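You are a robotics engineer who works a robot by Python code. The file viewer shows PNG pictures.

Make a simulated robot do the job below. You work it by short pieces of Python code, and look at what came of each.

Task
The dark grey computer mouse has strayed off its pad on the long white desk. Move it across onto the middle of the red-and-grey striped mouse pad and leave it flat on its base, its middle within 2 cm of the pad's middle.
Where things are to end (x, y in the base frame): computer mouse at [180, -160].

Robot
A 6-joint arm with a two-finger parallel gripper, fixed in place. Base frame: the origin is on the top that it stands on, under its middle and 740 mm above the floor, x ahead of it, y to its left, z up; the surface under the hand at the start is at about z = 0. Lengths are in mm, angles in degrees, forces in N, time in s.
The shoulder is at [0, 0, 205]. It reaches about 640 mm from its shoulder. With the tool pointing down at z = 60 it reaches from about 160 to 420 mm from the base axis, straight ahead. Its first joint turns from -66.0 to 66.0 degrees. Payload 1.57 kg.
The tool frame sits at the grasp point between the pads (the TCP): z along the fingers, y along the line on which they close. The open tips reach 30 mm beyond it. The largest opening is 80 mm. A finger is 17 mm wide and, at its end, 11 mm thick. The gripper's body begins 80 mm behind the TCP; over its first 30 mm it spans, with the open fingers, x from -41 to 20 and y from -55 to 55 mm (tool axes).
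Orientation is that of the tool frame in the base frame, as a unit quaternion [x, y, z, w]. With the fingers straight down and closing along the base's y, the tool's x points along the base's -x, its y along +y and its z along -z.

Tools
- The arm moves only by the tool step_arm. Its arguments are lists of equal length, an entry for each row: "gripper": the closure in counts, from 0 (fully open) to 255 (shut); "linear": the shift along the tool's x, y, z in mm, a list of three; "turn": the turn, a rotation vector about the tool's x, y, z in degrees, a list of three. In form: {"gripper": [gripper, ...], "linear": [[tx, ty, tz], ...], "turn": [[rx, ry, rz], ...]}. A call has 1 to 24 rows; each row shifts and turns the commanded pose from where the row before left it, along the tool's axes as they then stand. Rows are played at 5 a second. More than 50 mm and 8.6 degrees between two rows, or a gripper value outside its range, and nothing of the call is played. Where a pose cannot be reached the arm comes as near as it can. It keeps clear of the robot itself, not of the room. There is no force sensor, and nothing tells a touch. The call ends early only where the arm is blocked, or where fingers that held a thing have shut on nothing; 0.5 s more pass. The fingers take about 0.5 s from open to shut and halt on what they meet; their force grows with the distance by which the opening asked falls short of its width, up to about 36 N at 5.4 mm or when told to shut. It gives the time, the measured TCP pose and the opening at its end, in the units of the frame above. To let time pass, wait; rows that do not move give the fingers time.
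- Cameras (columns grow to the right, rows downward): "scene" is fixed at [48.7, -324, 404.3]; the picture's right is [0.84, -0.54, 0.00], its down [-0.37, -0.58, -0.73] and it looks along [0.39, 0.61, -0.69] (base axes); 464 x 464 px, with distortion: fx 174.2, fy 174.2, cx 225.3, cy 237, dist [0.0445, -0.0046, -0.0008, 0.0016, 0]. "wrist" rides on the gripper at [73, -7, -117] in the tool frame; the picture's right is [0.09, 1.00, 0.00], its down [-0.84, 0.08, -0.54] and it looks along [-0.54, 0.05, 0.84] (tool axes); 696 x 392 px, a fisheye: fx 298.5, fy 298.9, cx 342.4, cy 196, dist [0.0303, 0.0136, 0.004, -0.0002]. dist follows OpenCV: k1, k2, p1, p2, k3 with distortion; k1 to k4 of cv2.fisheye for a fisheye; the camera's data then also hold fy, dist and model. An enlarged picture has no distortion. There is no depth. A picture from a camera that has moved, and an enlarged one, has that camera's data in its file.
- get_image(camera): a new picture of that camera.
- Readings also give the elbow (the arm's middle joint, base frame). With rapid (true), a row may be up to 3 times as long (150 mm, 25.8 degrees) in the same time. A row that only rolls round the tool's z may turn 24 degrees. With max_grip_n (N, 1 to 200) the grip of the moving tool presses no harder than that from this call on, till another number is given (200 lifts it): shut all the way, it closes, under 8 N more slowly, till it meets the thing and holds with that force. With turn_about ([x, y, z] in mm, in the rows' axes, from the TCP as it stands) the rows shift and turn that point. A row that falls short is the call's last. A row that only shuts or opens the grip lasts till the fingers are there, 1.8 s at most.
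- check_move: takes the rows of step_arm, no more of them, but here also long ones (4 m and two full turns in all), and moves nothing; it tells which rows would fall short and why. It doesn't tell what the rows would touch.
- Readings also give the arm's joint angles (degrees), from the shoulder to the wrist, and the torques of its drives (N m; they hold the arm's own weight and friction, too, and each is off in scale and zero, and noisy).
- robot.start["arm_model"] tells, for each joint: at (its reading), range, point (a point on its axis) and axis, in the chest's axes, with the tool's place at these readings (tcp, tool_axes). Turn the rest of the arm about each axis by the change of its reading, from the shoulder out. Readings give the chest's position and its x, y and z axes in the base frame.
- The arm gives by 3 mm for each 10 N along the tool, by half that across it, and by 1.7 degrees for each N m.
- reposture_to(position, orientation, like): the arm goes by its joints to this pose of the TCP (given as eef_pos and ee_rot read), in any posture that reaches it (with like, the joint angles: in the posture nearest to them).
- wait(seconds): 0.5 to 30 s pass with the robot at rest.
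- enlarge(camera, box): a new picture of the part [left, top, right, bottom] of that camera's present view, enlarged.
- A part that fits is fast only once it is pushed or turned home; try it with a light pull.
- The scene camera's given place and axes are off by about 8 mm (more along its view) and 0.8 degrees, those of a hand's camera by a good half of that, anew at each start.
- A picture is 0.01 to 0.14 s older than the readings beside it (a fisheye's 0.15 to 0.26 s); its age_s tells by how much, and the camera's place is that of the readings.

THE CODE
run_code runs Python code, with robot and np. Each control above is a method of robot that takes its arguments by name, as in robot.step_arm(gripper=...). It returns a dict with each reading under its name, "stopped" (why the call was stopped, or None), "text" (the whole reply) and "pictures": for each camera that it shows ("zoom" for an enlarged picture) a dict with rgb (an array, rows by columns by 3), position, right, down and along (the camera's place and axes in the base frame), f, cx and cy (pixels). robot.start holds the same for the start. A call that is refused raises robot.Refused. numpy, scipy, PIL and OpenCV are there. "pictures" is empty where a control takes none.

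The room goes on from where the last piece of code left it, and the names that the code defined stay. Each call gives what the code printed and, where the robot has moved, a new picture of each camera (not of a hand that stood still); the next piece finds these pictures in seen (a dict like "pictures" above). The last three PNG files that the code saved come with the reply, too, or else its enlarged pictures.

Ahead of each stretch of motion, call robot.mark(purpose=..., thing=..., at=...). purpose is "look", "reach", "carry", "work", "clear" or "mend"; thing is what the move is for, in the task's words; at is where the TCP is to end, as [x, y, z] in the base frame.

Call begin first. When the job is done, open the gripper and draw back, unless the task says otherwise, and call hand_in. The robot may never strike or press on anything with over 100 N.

Request:
begin()

```text
The code runs in /workdir/runs/start0.
time: 0.0
eef_pos: [258.0, 108.9, 217.7]
ee_rot: [0.0, 1.0, 0.001, 0.0]
opening: 80.0
joint angles: [-31.0, 15.4, 0.0, 77.4, 0.0, 87.2, 31.0]
joint torques: [0.19, -3.89, 0.07, -2.27, -0.38, 0.06, -0.02]
elbow: [71.3, 42.5, 417.0]
chest position: [0.2, 0.2, 205.1]
chest axes: [[1.0, 0.0, 0.0], [0.0, 1.0, 0.0], [0.0, 0.0, 1.0]]
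at 0 s; pictures: scene, wrist
```

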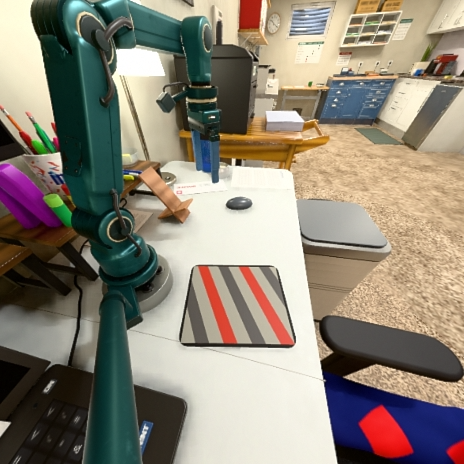

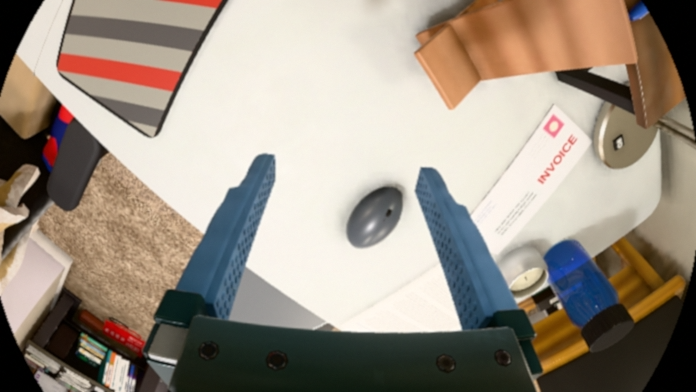

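```python
s=robot.start
print({k:v for k,v in s.items() if k not in('pictures',)})
for k,p in s['pictures'].items(): print(k,{a:b for a,b in p.items() if a!='rgb'})
z1=robot.enlarge(camera='wrist',box=[325,168,425,268])
z2=robot.enlarge(camera='scene',box=[200,165,280,245])
z3=robot.enlarge(camera='scene',box=[165,235,310,380])
for z in (z1,z2,z3):
    print(z['text']); print({a:b for a,b in z['pictures']['zoom'].items() if a!='rgb'}, z['pictures']['zoom']['rgb'].shape)
```

```text
{'stopped': None, 'text': 'time: 0.0\neef_pos: [258.0, 108.9, 217.7]\nee_rot: [0.0, 1.0, 0.001, 0.0]\nopening: 80.0\njoint angles: [-31.0, 15.4, 0.0, 77.4, 0.0, 87.2, 31.0]\njoint torques: [0.19, -3.89, 0.07, -2.27, -0.38, 0.06, -0.02]\nelbow: [71.3, 42.5, 417.0]\nchest position: [0.2, 0.2, 205.1]\nchest axes: [[1.0, 0.0, 0.0], [0.0, 1.0, 0.0], [0.0, 0.0, 1.0]]', 'time': 0.0, 'eef_pos': [258.0, 108.9, 217.7], 'ee_rot': [0.0, 1.0, 0.001, 0.0], 'opening': 80.0, 'joint angles': [-31.0, 15.4, 0.0, 77.4, 0.0, 87.2, 31.0], 'joint torques': [0.19, -3.89, 0.07, -2.27, -0.38, 0.06, -0.02], 'elbow': [71.3, 42.5, 417.0], 'chest position': [0.2, 0.2, 205.1], 'chest axes': [[1.0, 0.0, 0.0], [0.0, 1.0, 0.0], [0.0, 0.0, 1.0]], 'arm_model': {'at': [-31.01, 15.39, 0.0, 77.41, 0.0, 87.19, 31.03], 'range': [[-64.0, 64.0], [-84.0, 118.0], [0.0, 0.0], [2.0, 147.0], [-164.0, 164.0], [-115.0, 115.0], [-172.0, 172.0]], 'point': [[0.0, 0.0, -105.0], [0.0, 0.0, 0.0], [15.5, 9.3, 65.6], [71.0, 42.7, 212.5], [124.9, 75.1, 232.9], [258.2, 108.0, 226.5], [258.2, 108.0, 167.5]], 'axis': [[0.0, 0.0, -1.0], [-0.5152, 0.8571, 0.0], [0.0, 0.0, 0.0], [-0.5152, 0.8571, 0.0], [0.8561, 0.5146, -0.0488], [-0.5152, 0.8571, 0.0], [0.0002, 0.0001, -1.0]], 'slides': [False, False, False, False, False, False, False], 'tcp': [258.2, 108.0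, 12.5], 'tool_axes': [[-1.0, 0.0004, -0.0002], [0.0004, 1.0, 0.0001], [0.0002, 0.0001, -1.0]]}}
scene {'position': array([  48.7, -324. ,  404.3]), 'right': array([ 0.8418, -0.5398,  0.    ]), 'down': array([-0.3702, -0.5773, -0.7278]), 'along': array([ 0.3929,  0.6126, -0.6858]), 'f': 174.2, 'cx': 225.3, 'cy': 237.0, 'fy': 174.2, 'dist': array([ 0.0445, -0.0046, -0.0008,  0.0016,  0.    ]), 'model': 'radial', 'age_s': 0.101}
wrist {'position': array([185.2, 102.5, 335. ]), 'right': array([-0.0907,  0.9959,  0.0014]), 'down': array([0.8364, 0.0755, 0.5427]), 'along': array([ 0.5405,  0.0504, -0.8399]), 'f': 298.5, 'cx': 342.4, 'cy': 196.0, 'fy': 298.9, 'dist': array([ 0.0303,  0.0136,  0.004 , -0.0002]), 'model': 'fisheye', 'age_s': 0.224}
6.70 times; it has an f, cx and cy of its own
{'position': array([185.2, 102.5, 335. ]), 'right': array([-0.0907,  0.9959,  0.0014]), 'down': array([0.8364, 0.0755, 0.5427]), 'along': array([ 0.5405,  0.0504, -0.8399]), 'f': 1999.8, 'cx': 118.7, 'cy': 192.9, 'age_s': 0.224} (696, 696, 3)
5.83 times; it has an f, cx and cy of its own
{'position': array([  48.7, -324. ,  404.3]), 'right': array([ 0.8418, -0.5398,  0.    ]), 'down': array([-0.3702, -0.5773, -0.7278]), 'along': array([ 0.3929,  0.6126, -0.6858]), 'f': 1014.8, 'cx': 147.2, 'cy': 416.5, 'age_s': 0.101} (464, 464, 3)
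3.23 times; it has an f, cx and cy of its own
{'position': array([  48.7, -324. ,  404.3]), 'right': array([ 0.8418, -0.5398,  0.    ]), 'down': array([-0.3702, -0.5773, -0.7278]), 'along': array([ 0.3929,  0.6126, -0.6858]), 'f': 562.4, 'cx': 193.9, 'cy': 10.1, 'age_s': 0.101} (464, 464, 3)
at 0 s; pictures: 002_zoom.png, 003_zoom.png, 004_zoom.png
```

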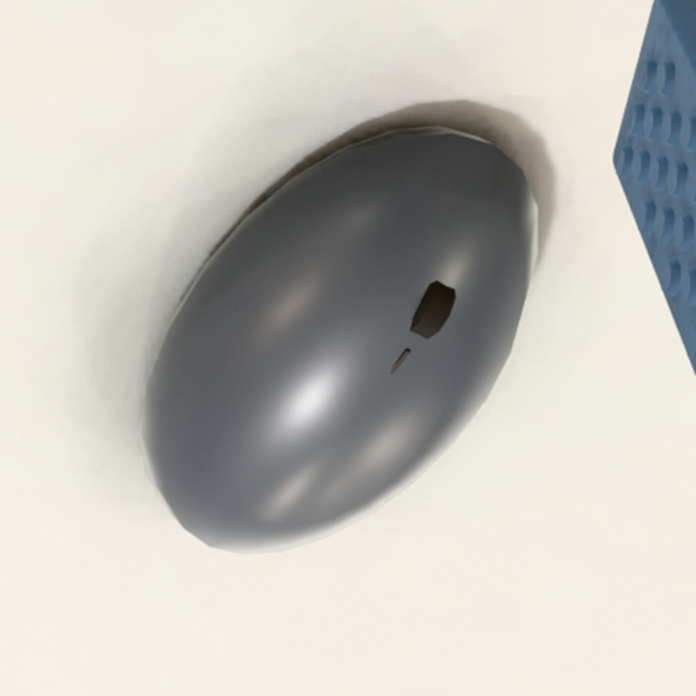

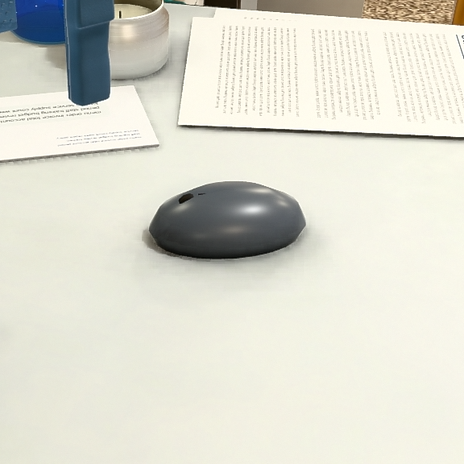

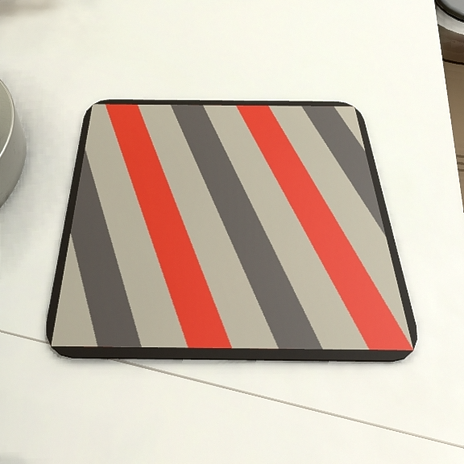

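```python
import cv2
from PIL import Image
W=z1['pictures']['zoom'];S=z2['pictures']['zoom'];P=z3['pictures']['zoom']
def ray(p,u,v):
    if 'model' in p:
        K=np.array([[p['f'],0,p['cx']],[0,p['fy'],p['cy']],[0,0,1]])
        pt=np.array([[[u,v]]],float)
        x,y=(cv2.fisheye.undistortPoints(pt,K,np.array(p['dist'])) if p['model']=='fisheye' else cv2.undistortPoints(pt,K,np.array(p['dist'])))[0,0]
    else: x,y=(u-p['cx'])/p['f'],(v-p['cy'])/p['f']
    d=x*p['right']+y*p['down']+p['along'];return d/np.linalg.norm(d)
def onz(p,u,v,z=0):
    d=ray(p,u,v);return p['position']+d*(z-p['position'][2])/d[2]
def tri(obs):
    A=np.zeros((3,3));b=np.zeros(3)
    for p,u,v in obs:
        d=ray(p,u,v);M=np.eye(3)-np.outer(d,d);A+=M;b+=M@p['position']
    x=np.linalg.solve(A,b)
    return x,[np.linalg.norm(np.cross(x-p['position'],ray(p,u,v))) for p,u,v in obs]
np.set_printoptions(precision=1,suppress=True)
c=[onz(P,*q,3) for q in [(92,104),(355,106),(414,351),(51,346)]];print(c,np.mean(c,0))
print('wheel',tri([(W,433,308),(S,185,197)]))
print('slot',tri([(W,401,360),(S,201,193)]))
w0=s['pictures']['wrist']
print('pad corners wrist',onz(w0,155,135,3),onz(w0,58,68,3))
for z in (0,10,15,20):
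    print(z,[onz(W,*q,z) for q in [(490,140),(205,543),(240,225),(460,430)]],[onz(S,*q,z) for q in [(149,230),(306,226),(228,258)]])
def sil(p,th):
    g=cv2.cvtColor(p['rgb'],cv2.COLOR_RGB2GRAY)
    return g
```

```text
[array([137.5, -18.8,   3. ]), array([ 331.6, -145.9,    3. ]), array([ 226. , -305.7,    3. ]), array([  33.6, -179. ,    3. ])] [ 182.2 -162.3    3. ]
wheel (array([402.9, 181.8,  31.1]), [np.float64(1.4939789319628143), np.float64(1.4939789319629055)])
slot (array([413.6, 177.4,  33.3]), [np.float64(1.1513788665559068), np.float64(1.151378866555977)])
pad corners wrist [ 325.6 -133.2    3. ] [ 223.7 -290.4    3. ]
0 [array([381.9, 194. ,   0. ]), array([492.4, 150.4,   0. ]), array([406.3, 147.7,   0. ]), array([454.9, 201.6,   0. ])] [array([387.4, 201.6,   0. ]), array([486.1, 144.6,   0. ]), array([414.6, 142.2,   0. ])]
10 [array([376.1, 191.3,  10. ]), array([483.2, 149. ,  10. ]), array([399.7, 146.3,  10. ]), array([446.8, 198.6,  10. ])] [array([379. , 188.6,  10. ]), array([475.3, 133. ,  10. ]), array([405.5, 130.7,  10. ])]
15 [array([373.1, 189.9,  15. ]), array([478.6, 148.3,  15. ]), array([396.4, 145.6,  15. ]), array([442.8, 197.1,  15. ])] [array([374.8, 182.1,  15. ]), array([469.9, 127.2,  15. ]), array([401. , 124.9,  15. ])]
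20 [array([370.2, 188.6,  20. ]), array([474.1, 147.6,  20. ]), array([393.1, 145. ,  20. ]), array([438.8, 195.7,  20. ])] [array([370.6, 175.6,  20. ]), array([464.5, 121.4,  20. ]), array([396.5, 119.2,  20. ])]
at 0 s; pictures: none, as the robot has not moved
```

```python
from scipy.optimize import least_squares
cw=np.array([(440,131),(490,141),(522,170),(535,210),(531,275),(511,352),(478,410),(430,462),(380,503),(320,536),(260,553),(215,548),(185,527),(155,480),(144,425),(150,375),(180,305),(215,250),(260,200),(320,162),(380,138)],float)
cs=np.array([(149,230),(158,208),(175,196),(200,186),(230,181),(255,183),(280,191),(298,203),(306,226),(295,241),(270,252),(230,258),(190,257),(162,247)],float)
def proj(p,X):
    d=np.atleast_2d(X)-p['position'];x=d@p['right']/(d@p['along']);y=d@p['down']/(d@p['along'])
    if 'model' in p:
        K=np.array([[p['f'],0,p['cx']],[0,p['fy'],p['cy']],[0,0,1]])
        if p['model']=='fisheye': return cv2.fisheye.distortPoints(np.stack([x,y],1)[None],K,np.array(p['dist']))[0]
        return cv2.projectPoints(np.stack([x,y,np.ones_like(x)],1),np.zeros(3),np.zeros(3),K,np.array(p['dist']))[0][:,0]
    return np.stack([x*p['f']+p['cx'],y*p['f']+p['cy']],1)
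th,ph=np.meshgrid(np.linspace(0,2*np.pi,120),np.linspace(-np.pi/2,np.pi/2,41))
def model(q):
    x,y,yaw,a,b,h,z0=q[:7]
    u=a*np.cos(ph)*np.cos(th);v=b*np.cos(ph)*np.sin(th);w=np.where(ph>0,z0+(h-z0)*np.sin(ph),z0+z0*np.sin(ph))
    c,s_=np.cos(np.radians(yaw)),np.sin(np.radians(yaw))
    return np.stack([x+c*u-s_*v,y+s_*u+c*v,w],-1).reshape(-1,3)
def sd(p,X,c):
    h=cv2.convexHull(proj(p,X).astype(np.float32))
    return np.array([cv2.pointPolygonTest(h,(float(a),float(b)),True) for a,b in c])*np.linalg.norm(X.mean(0)-p['position'])/p['f']
def res(q):
    X=model(q);return np.r_[sd(W,X,cw),sd(S,X+np.r_[q[7:9],0],cs),q[7:9]/10]
r=least_squares(res,[425,168,-28,55,31,33,8,0.1,0.1],diff_step=1e-3,x_scale=1);print(r.x,np.abs(r.fun).max())
z4=robot.enlarge(camera='scene',box=[120,145,220,245])
z5=robot.enlarge(camera='wrist',box=[400,0,660,200])
```

```text
[421.7 167.1 -25.4  54.1  30.4  47.   15.6   0.5 -12.3] 1.3715902757364826
at 0 s; pictures: 005_zoom.png, 006_zoom.png
```

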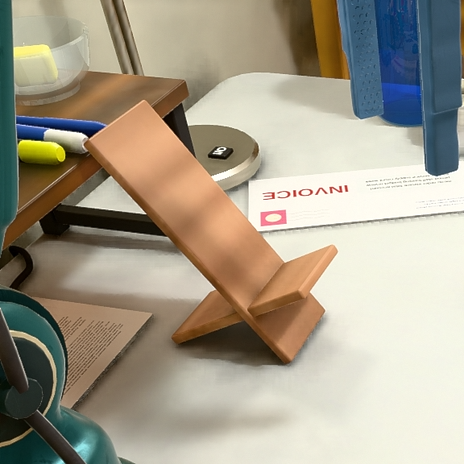

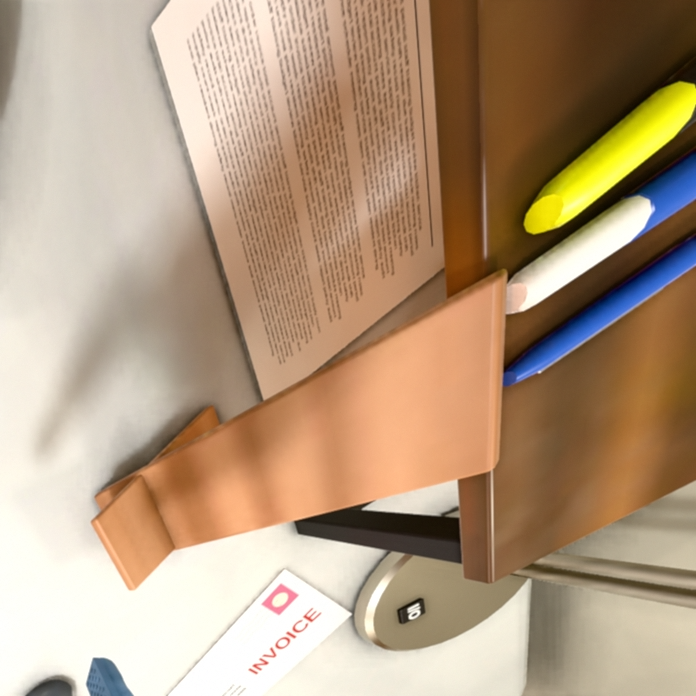

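```python
S4=z4['pictures']['zoom'];W5=z5['pictures']['zoom']
for n,a,b in [('inv1',(250,180),(351,613)),('inv2',(247,231),(285,569)),('top near',(87,143),(505,270)),('top far',(146,100),(497,470)),('lip near',(303,293),(92,521)),('lip far',(335,247),(133,589)),('foot',(288,364),(97,499))]:
    print(n,tri([(S4,*a),(W5,*b)]),onz(S4,*a),onz(W5,*b))
from scipy.spatial.transform import Rotation as Rot, Slerp
def ori(yaw,lean):
    R0=Rot.from_quat([0,1,0,0])
    return Rot.from_euler('z',yaw,degrees=True)*Rot.from_euler('y',-lean,degrees=True)*R0
def rows(p0,R0,poses,grip):
    L=[];T=[];p=np.array(p0,float);R=R0
    for q,Q in poses:
        L.append(R.inv().apply(np.array(q)-p).tolist());T.append((R.inv()*Q).as_rotvec(degrees=True).tolist());p=np.array(q,float);R=Q
    return dict(gripper=list(grip) if hasattr(grip,'__len__') else [grip]*len(L),linear=L,turn=T)
p0=np.array(s['eef_pos']);R0=Rot.from_quat(s['ee_rot'])
for lean in (10,14,17,20,24):
    R=ori(-26,lean)
    print(lean,R.apply([0,0,100]))
    print(robot.check_move(**rows(p0,R0,[(np.array([424,168,18])-R.apply([0,0,80]),R),([424,168,18],R),([415,165,70],R),([300,0,80],R),([180,-160,70],R),([180,-160,22],R)],0))['text'])
```

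```text
inv1 (array([266.7, 470.3,  11.7]), [np.float64(0.22133708599779062), np.float64(0.22133708599774085)]) [273.  494.1   0. ] [269.9 483.5   0. ]
inv2 (array([230.7, 382.2,   6.6]), [np.float64(1.4409576277975809), np.float64(1.4409576277975558)]) [232.5 394.7   0. ] [233.  387.2   0. ]
top near (array([108.5, 267.3, 165.7]), [np.float64(0.9422104472907328), np.float64(0.9422104472907131)]) [149.2 680.9   0. ] [ 35.4 426.9   0. ]
top far (array([161.3, 312.7, 168.4]), [np.float64(0.7486410544077761), np.float64(0.7486410544077942)]) [241.  769.4   0. ] [138.4 523.7   0. ]
lip near (array([204. , 168.1,  67.8]), [np.float64(0.26163206526845123), np.float64(0.26163206526842503)]) [235.7 267.2   0. ] [208.5 184.9   0. ]
lip far (array([250.2, 213.3,  68. ]), [np.float64(0.50872376564456), np.float64(0.5087237656446075)]) [291.5 322.    0. ] [266.1 241.7   0. ]
foot (array([189.4, 186.8,  -4.2]), [np.float64(1.6464464751275087), np.float64(1.646446475127553)]) [186.4 182.2   0. ] [190.8 185.2   0. ]
10 [ 15.6  -7.6 -98.5]
would fall short: row 1, 2, 3 (row 1: the arm is stretched; short by 19.0 mm and 2.0 degrees; another posture of the arm reaches the last pose)
14 [ 21.7 -10.6 -97. ]
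every row is in reach
17 [ 26.3 -12.8 -95.6]
every row is in reach
20 [ 30.7 -15.  -94. ]
every row is in reach
24 [ 36.6 -17.8 -91.4]
would fall short: row 5, 6 (row 5: joint 3 at its end (1 is at the shoulder); short by 152.0 mm and 0.0 degrees; another posture of the arm reaches the last pose)
at 0 s; pictures: scene, wrist
```

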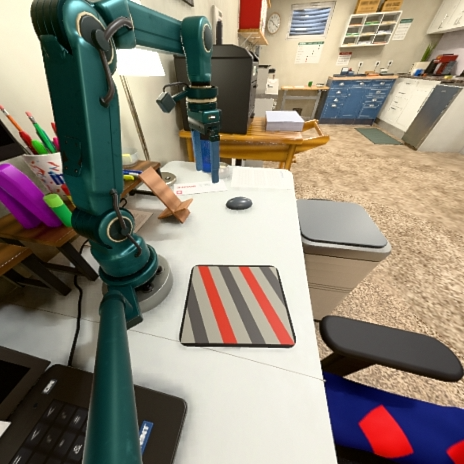

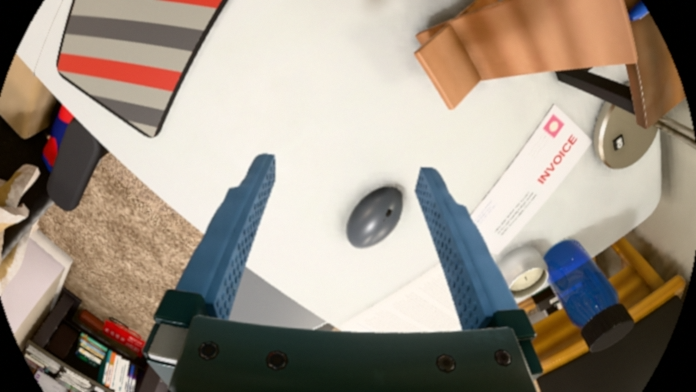

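```python
def ease(n):
    t=np.arange(1,n+1)/n;return 0.5*t+0.5*(3*t**2-2*t**3)
def line(p0,R0,p1,R1,n):
    sl=Slerp([0,1],Rot.concatenate([R0,R1]))
    return [(np.array(p0)+(np.array(p1)-np.array(p0))*e,sl(min(e,1))) for e in ease(n)]
Rg=ori(-26,15);ax=Rg.apply([0,0,1])
G=np.array([424,168,12])-ax*23
pre=G-ax*70
a=rows(p0,R0,line(p0,R0,pre,Rg,9),0)
print(G,pre,robot.check_move(**a)['text'])
robot.mark(purpose='reach',thing='computer mouse',at=G.tolist())
o=robot.step_arm(**a);print(o['text'])
```

```text
[418.6 170.6  34.2] [402.4 178.6 101.8] every row is in reach
time: 2.5
eef_pos: [400.3, 176.1, 101.3]
ee_rot: [0.225, 0.966, -0.031, 0.126]
opening: 80.0
joint angles: [-35.3, 59.6, 0.0, 37.5, -13.6, 76.2, 63.9]
joint torques: [-0.21, -6.63, 0.08, -2.57, -0.6, -0.06, 0.02]
elbow: [168.2, 119.0, 299.5]
joints allow a turn about the tool's z of: [100.0, -230.0]
chest position: [0.2, 0.2, 205.1]
chest axes: [[1.0, 0.0, 0.0], [0.0, 1.0, 0.0], [0.0, 0.0, 1.0]]
at 3 s; pictures: scene, wrist
```

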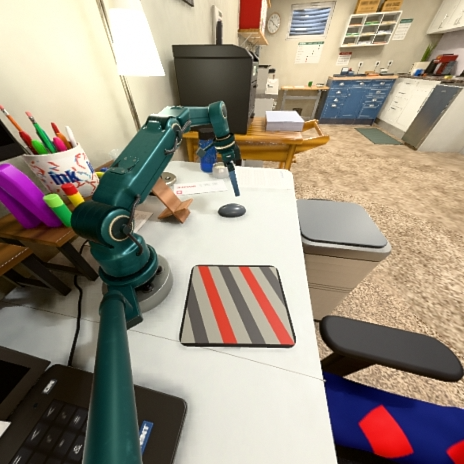

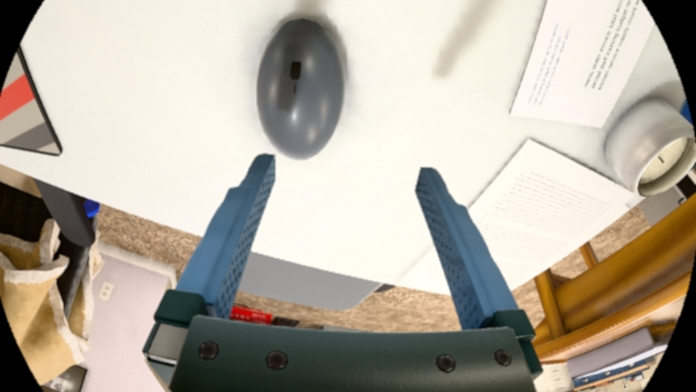

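```python
w1=seen['wrist'];s1=seen['scene']
z6=robot.enlarge(camera='wrist',box=[220,5,385,170]);z7=robot.enlarge(camera='scene',box=[200,165,280,245])
import time;time.sleep(1)
z8=robot.enlarge(camera='scene',box=[200,165,280,245])
print(z6['text'],z8.get('time'))
```

```text
3.40 times; it has an f, cx and cy of its own None
at 3 s; pictures: 016_zoom.png, 017_zoom.png, 018_zoom.png
```

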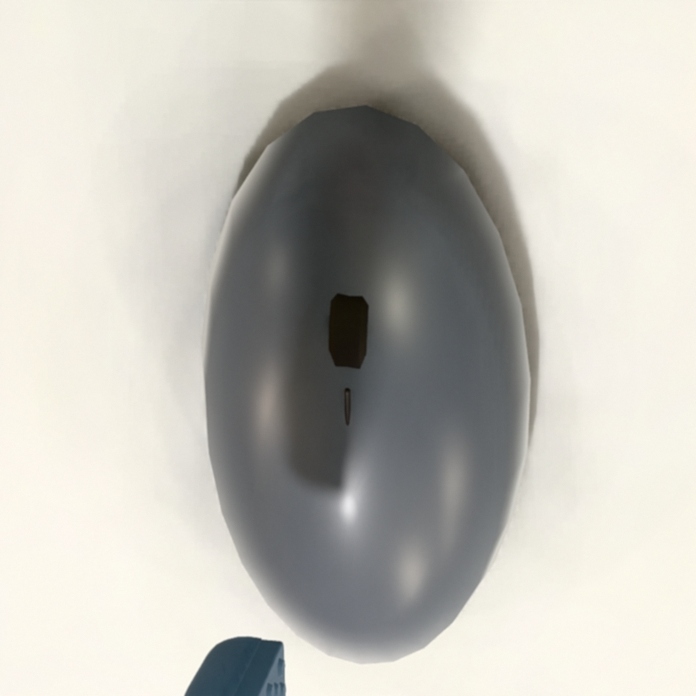

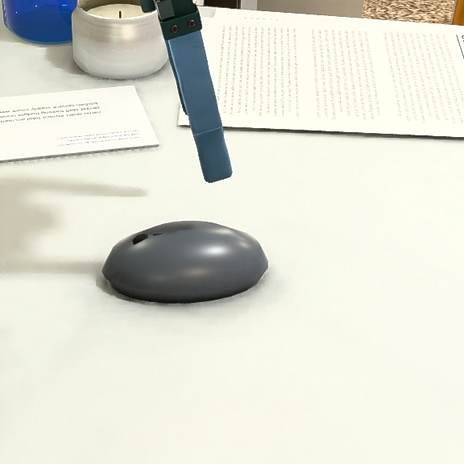

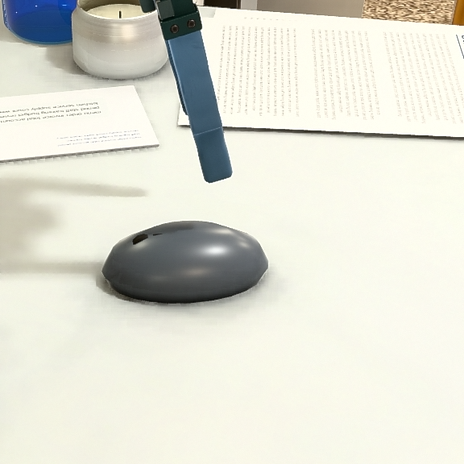

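```python
W6=z6['pictures']['zoom'];S7=z7['pictures']['zoom']
cw6=np.array([(362,105),(420,127),(467,174),(497,230),(520,295),(530,378),(526,450),(507,520),(482,578),(432,645),(395,661),(360,663),(325,655),(268,615),(243,575),(218,505),(207,440),(203,370),(210,285),(232,200),(267,146),(316,112)],float)
cs7=np.array([(102,273),(110,250),(125,238),(155,226),(190,221),(215,223),(240,231),(259,242),(268,266),(258,283),(232,296),(190,303),(148,302),(116,291)],float)
print('wheel',tri([(W6,348,328),(S7,140,238)]),'slot',tri([(W6,347,405),(S7,157,234)]))
def res2(q):
    X=model(q);X0=model(np.r_[q[9:12],q[3:7]]);d=np.r_[q[7:9],0]
    return np.r_[sd(W6,X,cw6),sd(S7,X+d,cs7),sd(W,X0,cw),sd(S,X0+d,cs),q[7:9]/5]
r=least_squares(res2,[370,150,-26,54,31,38,12,0.1,0.1,424,168,-26],diff_step=1e-3);print(r.x,np.abs(r.fun).max())
for z in (8,12,16): 
    l,rr=onz(W6,203,375,z),onz(W6,530,378,z);print(z,l,rr,(l+rr)/2,np.linalg.norm(l-rr),onz(W6,355,105,z))
p1=np.array(o['eef_pos']);R1=Rot.from_quat(o['ee_rot'])
print(proj(w1,p1+R1.apply([[x,y,30] for y in(-40,40) for x in (8.5,-8.5)])))
z9=robot.enlarge(camera='wrist',box=[235,135,460,230]);W9=z9['pictures']['zoom']
im=W9['rgb'].copy()
for u,v in proj(W9,p1+R1.apply([[x,y,z] for y in(-40,40) for x in (8.5,-8.5) for z in (30,0)])): cv2.circle(im,(int(u),int(v)),3,(255,0,0),-1)
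Image.fromarray(im).save('tips.png')
print('tip in scene',proj(S7,p1+R1.apply([[0,-45,30],[0,45,30]])))
```

```text
wheel (array([359.1, 161.5,  28. ]), [np.float64(4.501056277893402), np.float64(4.501056277893252)]) slot (array([369.3, 156.2,  30.9]), [np.float64(4.77624898356414), np.float64(4.776248983564189)])
[393.5 143.  -27.7  58.3  33.4  29.5  -6.7  -4.3   8.  440.2 170.7 -23.9] 4.526308996466997
8 [368.7 122.6   8. ] [391.  181.2   8. ] [379.8 151.9   8. ] 62.643149793692146 [339.5 170.8   8. ]
12 [367.4 124.6  12. ] [389.2 181.9  12. ] [378.3 153.3  12. ] 61.30390554369336 [338.8 171.7  12. ]
16 [366.1 126.6  16. ] [387.4 182.7  16. ] [376.7 154.6  16. ] 59.9646612936946 [338.1 172.7  16. ]
[[267.6 144.4]
 [268.4 172. ]
 [413.6 156.9]
 [407.5 183.3]]
tip in scene [[208.6 183.1]
 [188.4 116.8]]
at 3 s; pictures: tips.png
```

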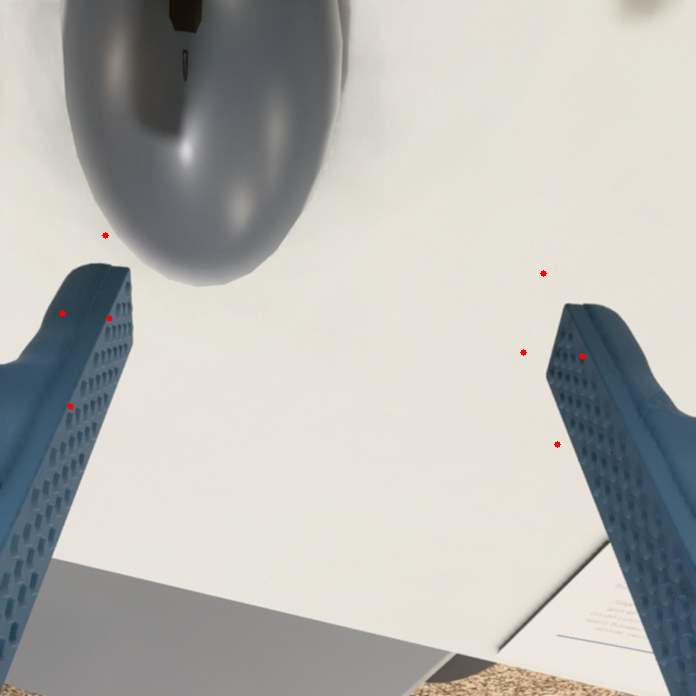

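```python
za=robot.enlarge(camera='wrist',box=[480,80,640,200]);zb=robot.enlarge(camera='wrist',box=[20,110,110,180])
Wa=za['pictures']['zoom'];Wb=zb['pictures']['zoom']
Image.fromarray(Wa['rgb']).save('a.png');Image.fromarray(Wb['rgb']).save('b.png')
Image.fromarray(w0['rgb'][40:160,40:200]).resize((960,720),Image.BICUBIC).save('c.png')
```

```text
at 3 s; pictures: a.png, b.png, c.png
```

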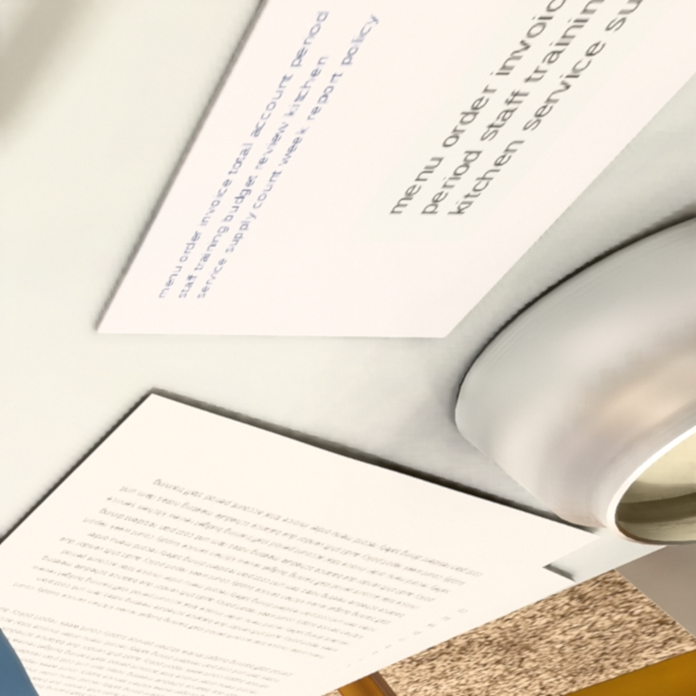

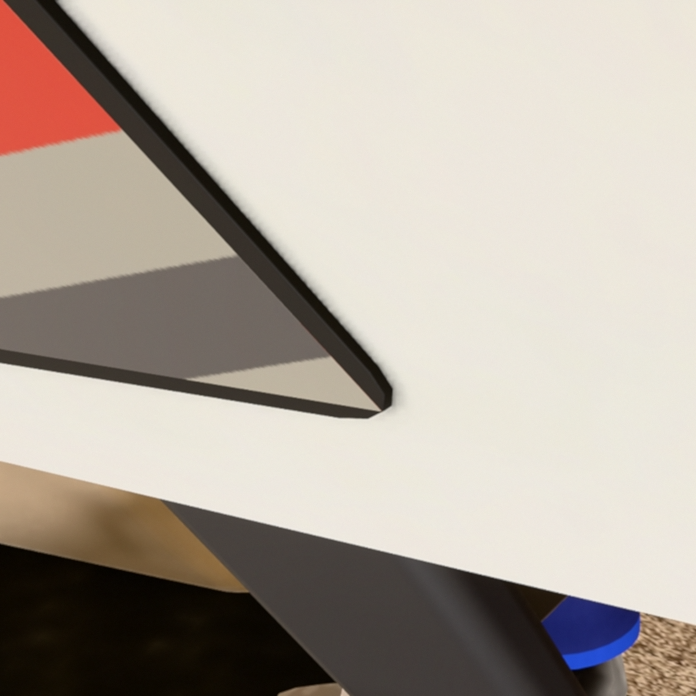

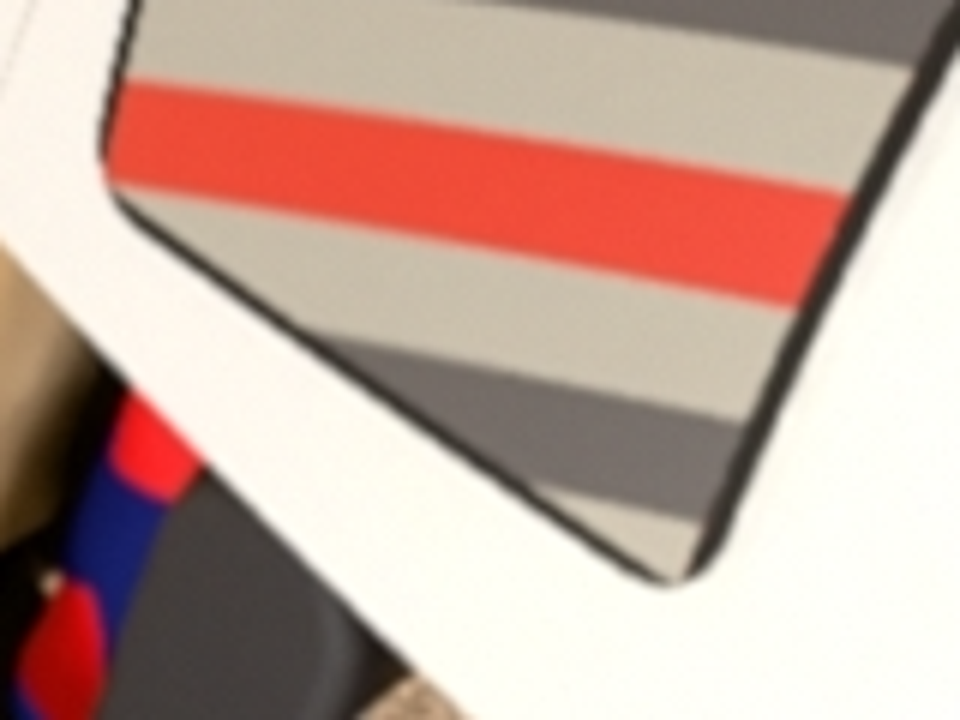

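```python
def cc(u,v): return (40+(u+.5)/6-.5,40+(v+.5)/6-.5)
def cor(p,k,R=None):
    # k: 12 params, wrist (tool axes) then scene (base axes)
    q={a:b for a,b in p.items()}
    if R is None: dp=k[6:9];D=Rot.from_rotvec(k[9:12],degrees=True)
    else: dp=R.apply(k[0:3]);D=Rot.from_rotvec(R.apply(k[3:6]),degrees=True)
    q['position']=p['position']+dp
    for a in('right','down','along'): q[a]=D.apply(p[a])
    return q
pts=[([(P,None,355,106.5),(w0,R0,*cc(680,585)),(Wb,R1,381,411)],3),
([(P,None,414,351),(w0,R0,*cc(106,181))],3),
([(P,None,327,106),(w0,R0,*cc(704,522)),(Wb,R1,331,357)],3),
([(P,None,302,106),(w0,R0,*cc(745,426)),(Wb,R1,238,256)],3),
([(P,None,268,105.5),(w0,R0,*cc(796,310)),(Wb,R1,121,130)],3),
([(P,None,236,105.5),(w0,R0,*cc(848,198))],3),
([(S4,None,250,180),(W5,R0,351,613)],2),([(S4,None,247,231),(W5,R0,285,569)],2),
([(S4,None,87,143),(W5,R0,505,270)],None),([(S4,None,146,100),(W5,R0,497,470)],None),
([(S4,None,303,293),(W5,R0,92,521)],None),([(S4,None,335,247),(W5,R0,133,589)],None),
([(S7,None,159,144),(Wa,R1,98,331)],2),([(S7,None,134,86),(Wa,R1,445,337)],2),([(S7,None,178,124),(Wa,R1,153,393)],3),
([(S7,None,140,238),(W6,R1,348,328)],None),([(S7,None,157,234),(W6,R1,347,405)],None),
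([(S,None,185,197),(W,R0,433,308)],None),([(S,None,201,193),(W,R0,401,360)],None)]
def ang(p,u,v,X):
    d=X-p['position'];return np.degrees(np.cross(d/np.linalg.norm(d),ray(p,u,v)))
def ba(x):
    k=x[:12];hw=x[12];X=x[13:].reshape(-1,3);out=[k[:3]/3,k[3:6]/.5,k[6:9]/6,k[9:12]/.7,[(hw-8)/1]]
    for (obs,z),Xi in zip(pts,X):
        for p,R,u,v in obs: out.append(ang(cor(p,k,R),u,v,Xi)/.15)
        if z is not None: out.append([(Xi[2]-z)/1.5])
    w=cor(W9,k,R1)
    for uv,t in [((130,267),(hw,-40,30)),((133,343),(-hw,-40,30)),((567,303),(hw,40,30)),((547,377),(-hw,40,30))]:
        out.append(ang(w,*uv,p1+R1.apply(t))/.2)
    out.append(ang(cor(S7,k),217,181,p1+R1.apply([0,-48,30]))/.15)
    pc=np.mean([onz(cor(P,k),*q,3) for q in [(92,104),(355,106),(414,351),(51,346)]],0);out.append((pc[:2]-[180,-160])/4)
    return np.concatenate(out)
X0=np.array([tri([(p,u,v) for p,R,u,v in obs])[0] for obs,z in pts])
rb=least_squares(ba,np.r_[np.zeros(12),8,X0.ravel()],loss='soft_l1');k=rb.x[:12];print(rb.x[:13],rb.cost,np.abs(rb.fun).max());print(rb.x[13:].reshape(-1,3))
cW6,cS7,cW,cS=cor(W6,k,R1),cor(S7,k),cor(W,k,R0),cor(S,k)
def res2(q):
    X=model(q);X0=model(np.r_[q[9:12],q[3:7]]);d=np.r_[q[7:9],0]
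    return np.r_[sd(cW6,X,cw6),sd(cS7,X+d,cs7),sd(cW,X0,cw),sd(cS,X0+d,cs),q[7:9]/2]
r=least_squares(res2,[370,150,-26,54,31,38,12,0.1,0.1,424,168,-26],diff_step=1e-3);print(r.x,np.abs(r.fun).max())
for z in (8,12,16): 
    l,rr=onz(cW6,203,375,z),onz(cW6,530,378,z);print(z,l,rr,(l+rr)/2,np.linalg.norm(l-rr),onz(cW6,355,105,z))
print('pad',np.mean([onz(cor(P,k),*q,3) for q in [(92,104),(355,106),(414,351),(51,346)]],0))
```

```text
[ 4.6 -4.1  2.2  0.3 -0.2 -0.  -1.2  8.4 -2.6 -0.5  0.  -0.1  8.1] 20.504401884195815 3.950499265632647
[[ 325.5 -143.4    2.7]
 [ 223.2 -300.9    2.4]
 [ 309.4 -131.4    3.6]
 [ 287.7 -118.3    2.8]
 [ 263.2 -102.     2.9]
 [ 240.4  -87.2    3. ]
 [ 264.7  471.1    2.2]
 [ 228.   376.9    2.1]
 [ 105.9  260.1  163.8]
 [ 157.8  306.9  165.1]
 [ 199.7  162.    68.5]
 [ 245.3  207.1   67.6]
 [ 449.7  291.4    1.9]
 [ 486.6  387.     1.9]
 [ 479.3  309.     2.9]
 [ 357.5  157.5   27. ]
 [ 368.   152.2   29.9]
 [ 395.3  175.5   32.2]
 [ 405.9  171.1   34.6]]
[387.3 140.5 -27.7  57.6  33.1  28.7  -6.5  -5.2   7.6 434.3 165.2 -23.8] 4.0146822724421956
8 [362.5 120.9   8. ] [384.3 178.6   8. ] [373.4 149.8   8. ] 61.738047749625366 [333.7 168.4   8. ]
12 [361.2 122.9  12. ] [382.5 179.4  12. ] [371.8 151.2  12. ] 60.394662298762746 [333.  169.4  12. ]
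16 [359.8 124.9  16. ] [380.7 180.2  16. ] [370.3 152.6  16. ] 59.05127684790012 [332.3 170.4  16. ]
pad [ 179.6 -159.6    3. ]
at 3 s; pictures: none, as the robot has not moved
```

```python
for (obs,z),Xi in zip(pts,rb.x[13:].reshape(-1,3)):
    print([ (proj(cor(p,k,R),Xi)[0]-[u,v])/p['f']*np.linalg.norm(Xi-p['position']) for p,R,u,v in obs])
def res3(q):
    X=model(q);d=np.r_[q[7:9]-100,0]
    return np.r_[sd(cW6,X,cw6),sd(cS7,X+d,cs7),d[:2]/4]
r=least_squares(res3,[372,151,-26,50,30,34,10,100,100],diff_step=1e-3,bounds=([0,0,-90,30,20,20,3,50,50],[600,600,90,70,40,60,25,150,150]));print(r.x,np.abs(r.fun).max())
ims=[]
for p,d in((cW6,0),(cS7,np.r_[r.x[7:9]-100,0])):
    im=p['rgb'].copy();cv2.polylines(im,[cv2.convexHull(proj(p,model(r.x)+d).astype(np.float32)).astype(np.int32)],True,(255,0,0),1);ims.append(cv2.resize(im,(696,696)))
Image.fromarray(np.hstack(ims)).save('fit.png')
zc=robot.enlarge(camera='scene',box=[212,190,252,230]);Image.fromarray(zc['pictures']['zoom']['rgb']).save('zc.png')
```

```text
[array([-1.4,  0.6]), array([-0.4,  0.5]), array([0.3, 0.5])]
[array([-0.7, -0.1]), array([-1.1,  1. ])]
[array([ 3.2, -0.8]), array([ 0.9, -0. ]), array([-2.2, -1.8])]
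[array([-0.6,  0.2]), array([ 0. , -0.3]), array([0.6, 1.3])]
[array([-0.4,  0.2]), array([0. , 0.1]), array([-0. ,  0.5])]
[array([ 0.2, -0.1]), array([ 0. , -0.1])]
[array([0. , 1.6]), array([0.2, 0.4])]
[array([2.2, 0.8]), array([ 0.7, -0.4])]
[array([0., 0.]), array([-0. ,  0.1])]
[array([-0.3, -0.2]), array([-0.2,  0.2])]
[array([-0.2,  0. ]), array([-0. ,  0.1])]
[array([-0.3,  0.1]), array([-0.1,  0.1])]
[array([-1.1,  0.7]), array([0. , 0.2])]
[array([-1.1,  0.7]), array([-0. ,  0.3])]
[array([-1.5,  0.8]), array([-0. ,  0.2])]
[array([ 8.2, -3.2]), array([-0. , -0.2])]
[array([ 8.7, -3.7]), array([-0. , -0.2])]
[array([-0.4,  0.4]), array([-0. ,  0.2])]
[array([ 0.1, -0. ]), array([-0.,  0.])]
[384.8 143.6 -27.3  55.9  31.8  37.7   3.   86.1  93.5] 3.4773608708703385
at 3 s; pictures: fit.png, zc.png
```

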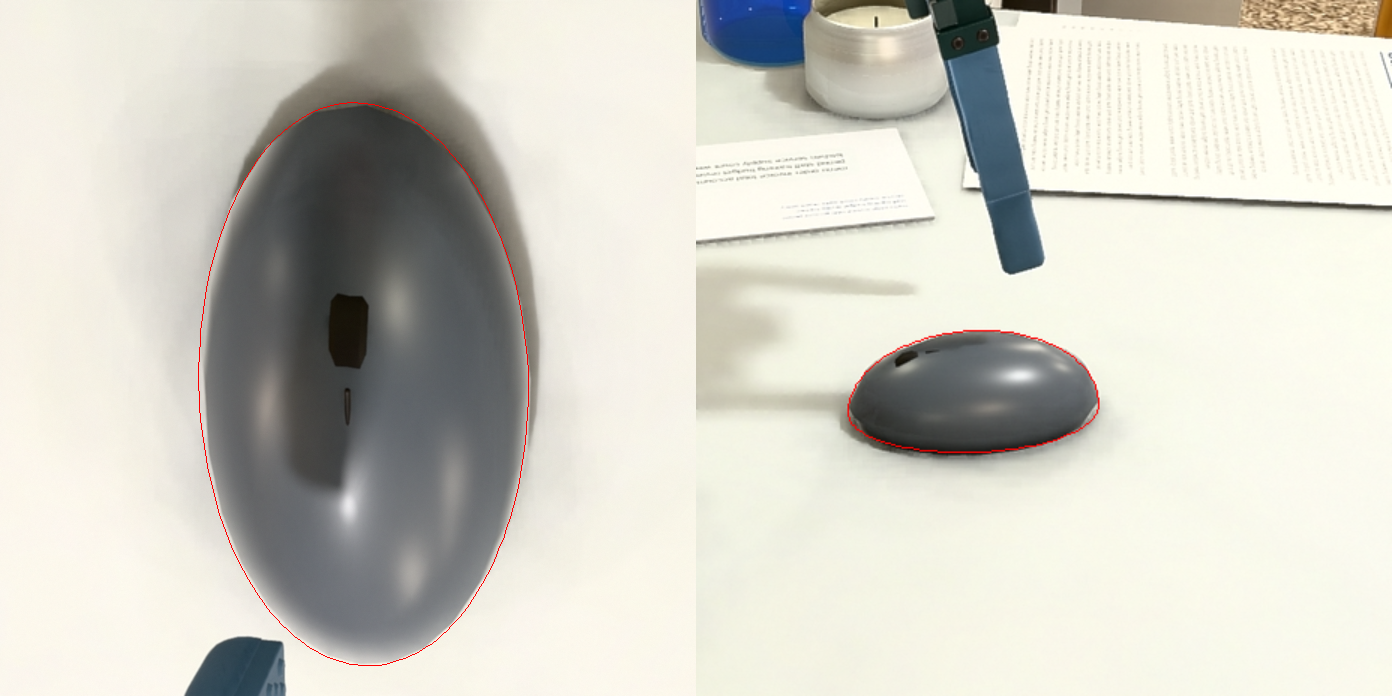

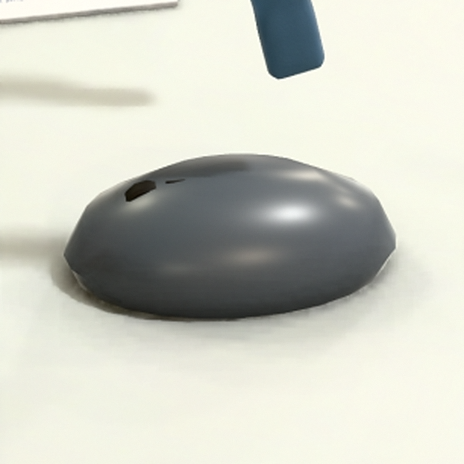

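```python
print(onz(W6,348,328,30),onz(w1,296,70,30),onz(W9,185,50,30),onz(W6,347,405,30))
o=robot.wait(seconds=0.5);print(o['text'])
z6b=robot.enlarge(camera='wrist',box=[220,5,385,170]);z7b=robot.enlarge(camera='scene',box=[200,165,280,245])
Image.fromarray(z6b['pictures']['zoom']['rgb']).save('a.png');Image.fromarray(z7b['pictures']['zoom']['rgb']).save('b.png')
```

```text
[363.  160.5  30. ] [363.2 160.5  30. ] [372.  155.5  30. ] [374.7 154.   30. ]
time: 3.1
eef_pos: [400.4, 176.4, 101.5]
ee_rot: [0.223, 0.966, -0.031, 0.126]
opening: 80.0
joint angles: [-35.3, 59.5, 0.0, 37.6, -13.6, 76.1, 63.9]
joint torques: [0.21, -6.97, 0.09, -2.26, -0.55, -0.06, -0.01]
elbow: [169.2, 117.5, 298.7]
chest position: [0.2, 0.2, 205.1]
chest axes: [[1.0, 0.0, 0.0], [0.0, 1.0, 0.0], [0.0, 0.0, 1.0]]
at 3 s; pictures: scene, wrist, a.png, b.png
```

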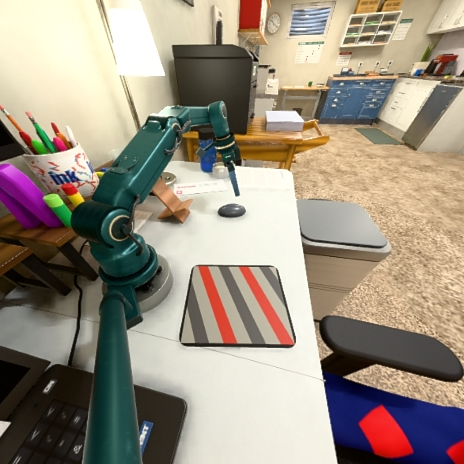

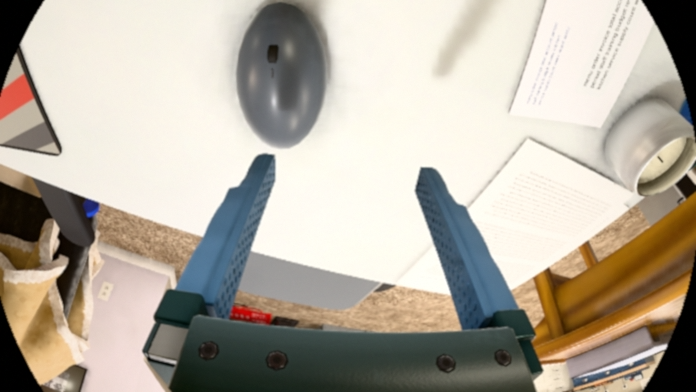

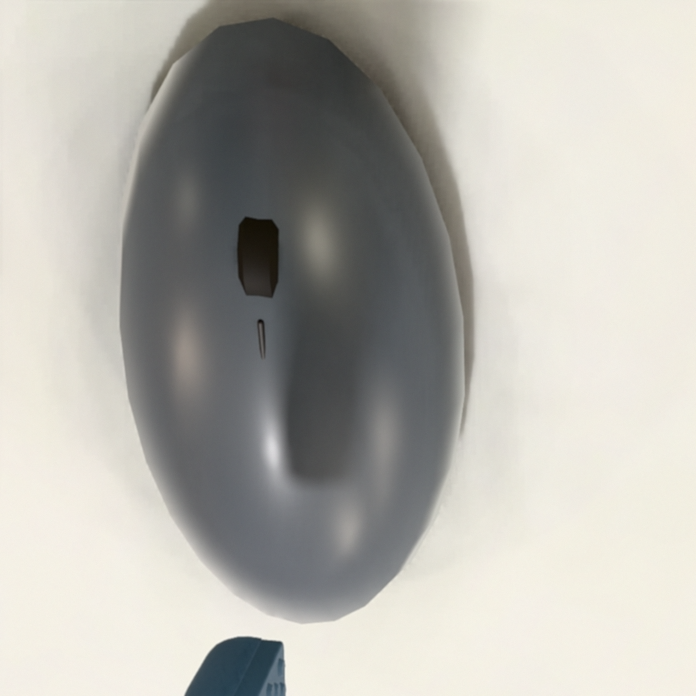

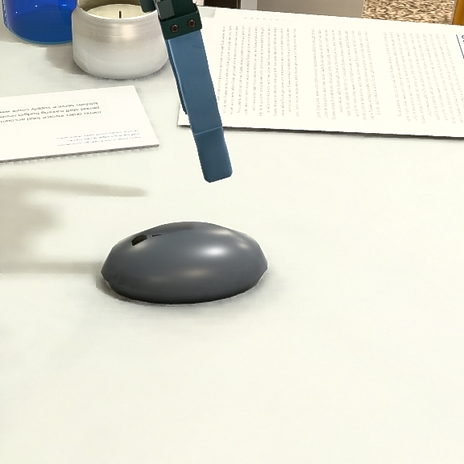

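```python
W6=z6b['pictures']['zoom'];S7b=z7b['pictures']['zoom']
p2=np.array(o['eef_pos']);R2=Rot.from_quat(o['ee_rot'])
pts[15]=([(S7b,None,139,239),(W6,R2,258,256)],None);pts[16]=([(S7b,None,156,235),(W6,R2,261,338)],None)
rb=least_squares(ba,rb.x,loss='soft_l1');k=rb.x[:12];print(rb.x[:13],rb.cost,np.abs(rb.fun).max());print(rb.x[13:].reshape(-1,3)[-4:])
cW6,cS7=cor(W6,k,R2),cor(S7b,k)
cw6=np.array([(272,18),(331,41),(381,90),(417,150),(445,232),(463,325),(464,400),(449,465),(428,530),(399,575),(368,605),(335,621),(300,623),(262,611),(218,576),(177,520),(146,460),(128,385),(120,320),(123,230),(141,135),(174,63),(222,25)],float)
cs7=cs7+[-1,1]
r=least_squares(res3,[362,141,-24,50,30,34,10,100,100],diff_step=1e-3,bounds=([0,0,-90,30,20,20,3,50,50],[600,600,90,70,40,60,25,150,150]));print(r.x,np.abs(r.fun).max())
ims=[]
for p,d in((cW6,0),(cS7,np.r_[r.x[7:9]-100,0])):
    im=p['rgb'].copy();cv2.polylines(im,[cv2.convexHull(proj(p,model(r.x)+d).astype(np.float32)).astype(np.int32)],True,(255,0,0),1);ims.append(cv2.resize(im,(696,696)))
Image.fromarray(np.hstack(ims)).save('fit.png')
print('front',tri([(cW6,255,19),(cS7,101,274)]))
for z in (8,12,16): 
    l,rr=onz(cW6,120,320,z),onz(cW6,461,310,z);print(z,l,rr,(l+rr)/2,np.linalg.norm(l-rr),onz(cS7,101,274,z),onz(cS7,267,267,z))
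```

```text
[ 4.  -3.9  2.1  0.4  0.  -0.1 -1.   8.2 -3.4 -0.5  0.   0.   8. ] 9.100396931457304 2.036161326035059
[[342.3 151.   30.8]
 [352.4 145.9  33.3]
 [394.5 175.4  32. ]
 [405.1 170.9  34.4]]
[370.  136.7 -26.   55.6  31.3  38.    3.   98.2  98.9] 1.4917667117289084
front (array([318.7, 159.5,   7.3]), [np.float64(0.2910976101052253), np.float64(0.2910976101053477)])
8 [348.6 112.5   8. ] [368.5 171.5   8. ] [358.5 142.    8. ] 62.261912467766955 [317.9 158.8   8. ] [414.8 106.8   8. ]
12 [347.6 114.7  12. ] [367.  172.5  12. ] [357.3 143.6  12. ] 60.909723498394726 [315.1 153.9  12. ] [411.1 102.5  12. ]
16 [346.6 116.9  16. ] [365.6 173.4  16. ] [356.1 145.2  16. ] 59.5575345290225 [312.4 149.1  16. ] [407.4  98.2  16. ]
at 3 s; pictures: fit.png
```

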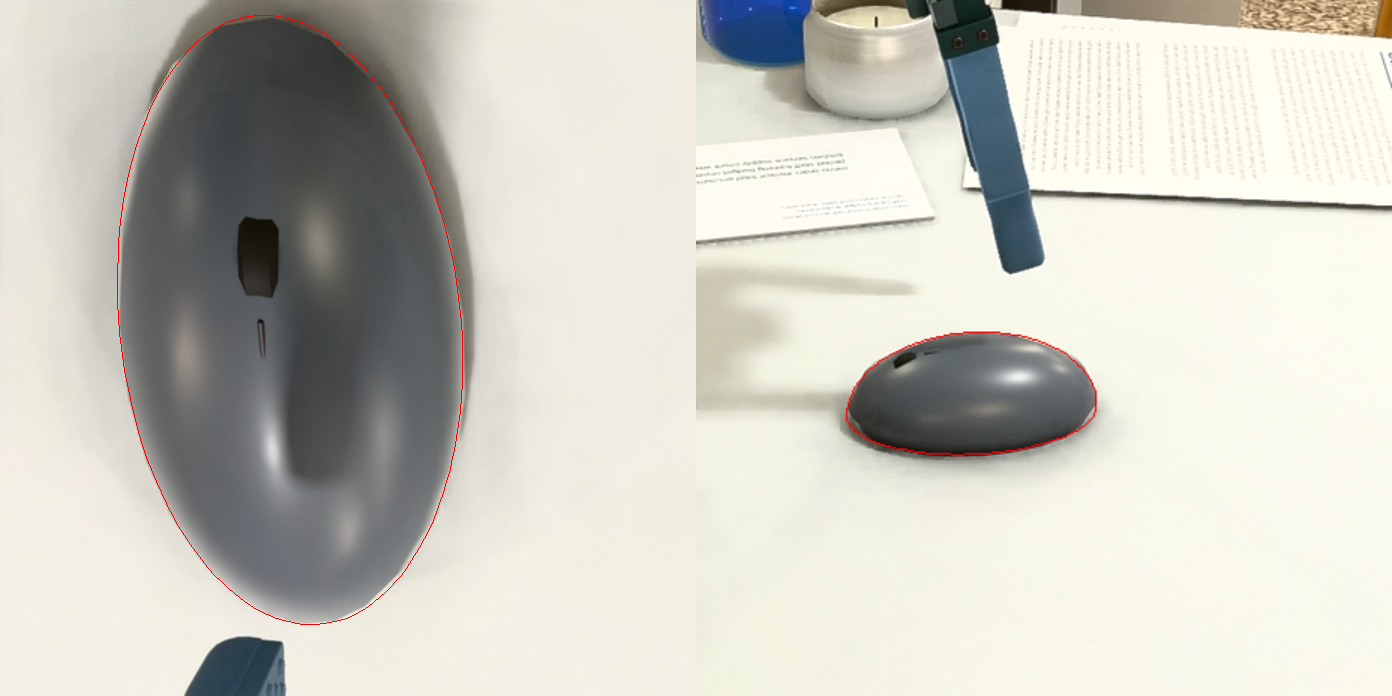

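```python
Rg=ori(-26,0);G=np.array([368,137,33.])
a=rows(p2,R2,line(p2,R2,G+[0,0,46],Rg,5),0)
ck=robot.check_move(**a)['text'];print(ck)
if 'every row' in ck:
    robot.mark(purpose='reach',thing='computer mouse',at=G.tolist())
    o=robot.step_arm(**a);print(o['text'])
```

```text
every row is in reach
time: 4.5
eef_pos: [369.8, 137.6, 77.7]
ee_rot: [0.225, 0.974, 0.002, 0.004]
opening: 80.0
joint angles: [-26.4, 54.9, 0.0, 48.8, -0.1, 75.9, 52.5]
joint torques: [0.52, -5.97, 0.06, -2.57, -0.27, 0.12, -0.05]
elbow: [177.9, 91.5, 317.1]
joints allow a turn about the tool's z of: [120.0, -220.0]
chest position: [0.2, 0.2, 205.1]
chest axes: [[1.0, 0.0, 0.0], [0.0, 1.0, 0.0], [0.0, 0.0, 1.0]]
at 4 s; pictures: scene, wrist
```

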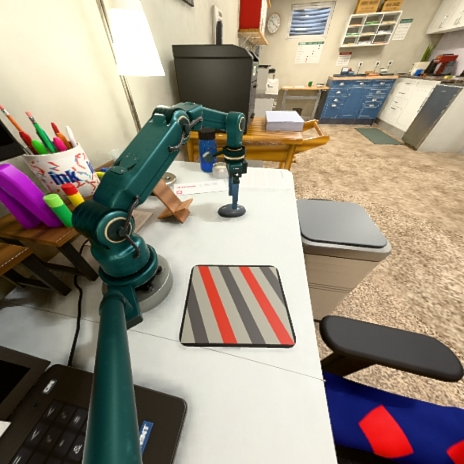

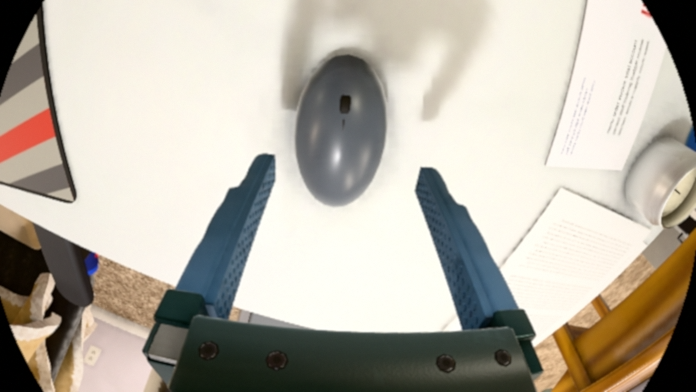

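```python
p3=np.array(o['eef_pos']);R3=Rot.from_quat(o['ee_rot'])
Wd=robot.enlarge(camera='wrist',box=[250,40,430,220])['pictures']['zoom'];cWd=cor(Wd,k,R3)
im=Wd['rgb'].copy();cv2.polylines(im,[cv2.convexHull(proj(cWd,model(r.x)).astype(np.float32)).astype(np.int32)],True,(255,0,0),1)
for u,v in proj(cWd,G+Rg.apply([[x,y,24] for y in(-40,-31,31,40) for x in (8,-8)])): cv2.circle(im,(int(u),int(v)),3,(0,160,0),-1)
for u,v in proj(cWd,rb.x[13:].reshape(-1,3)[15:17]): cv2.circle(im,(int(u),int(v)),2,(255,255,0),-1)
Image.fromarray(im).save('fit.png')
```

```text
at 4 s; pictures: fit.png
```

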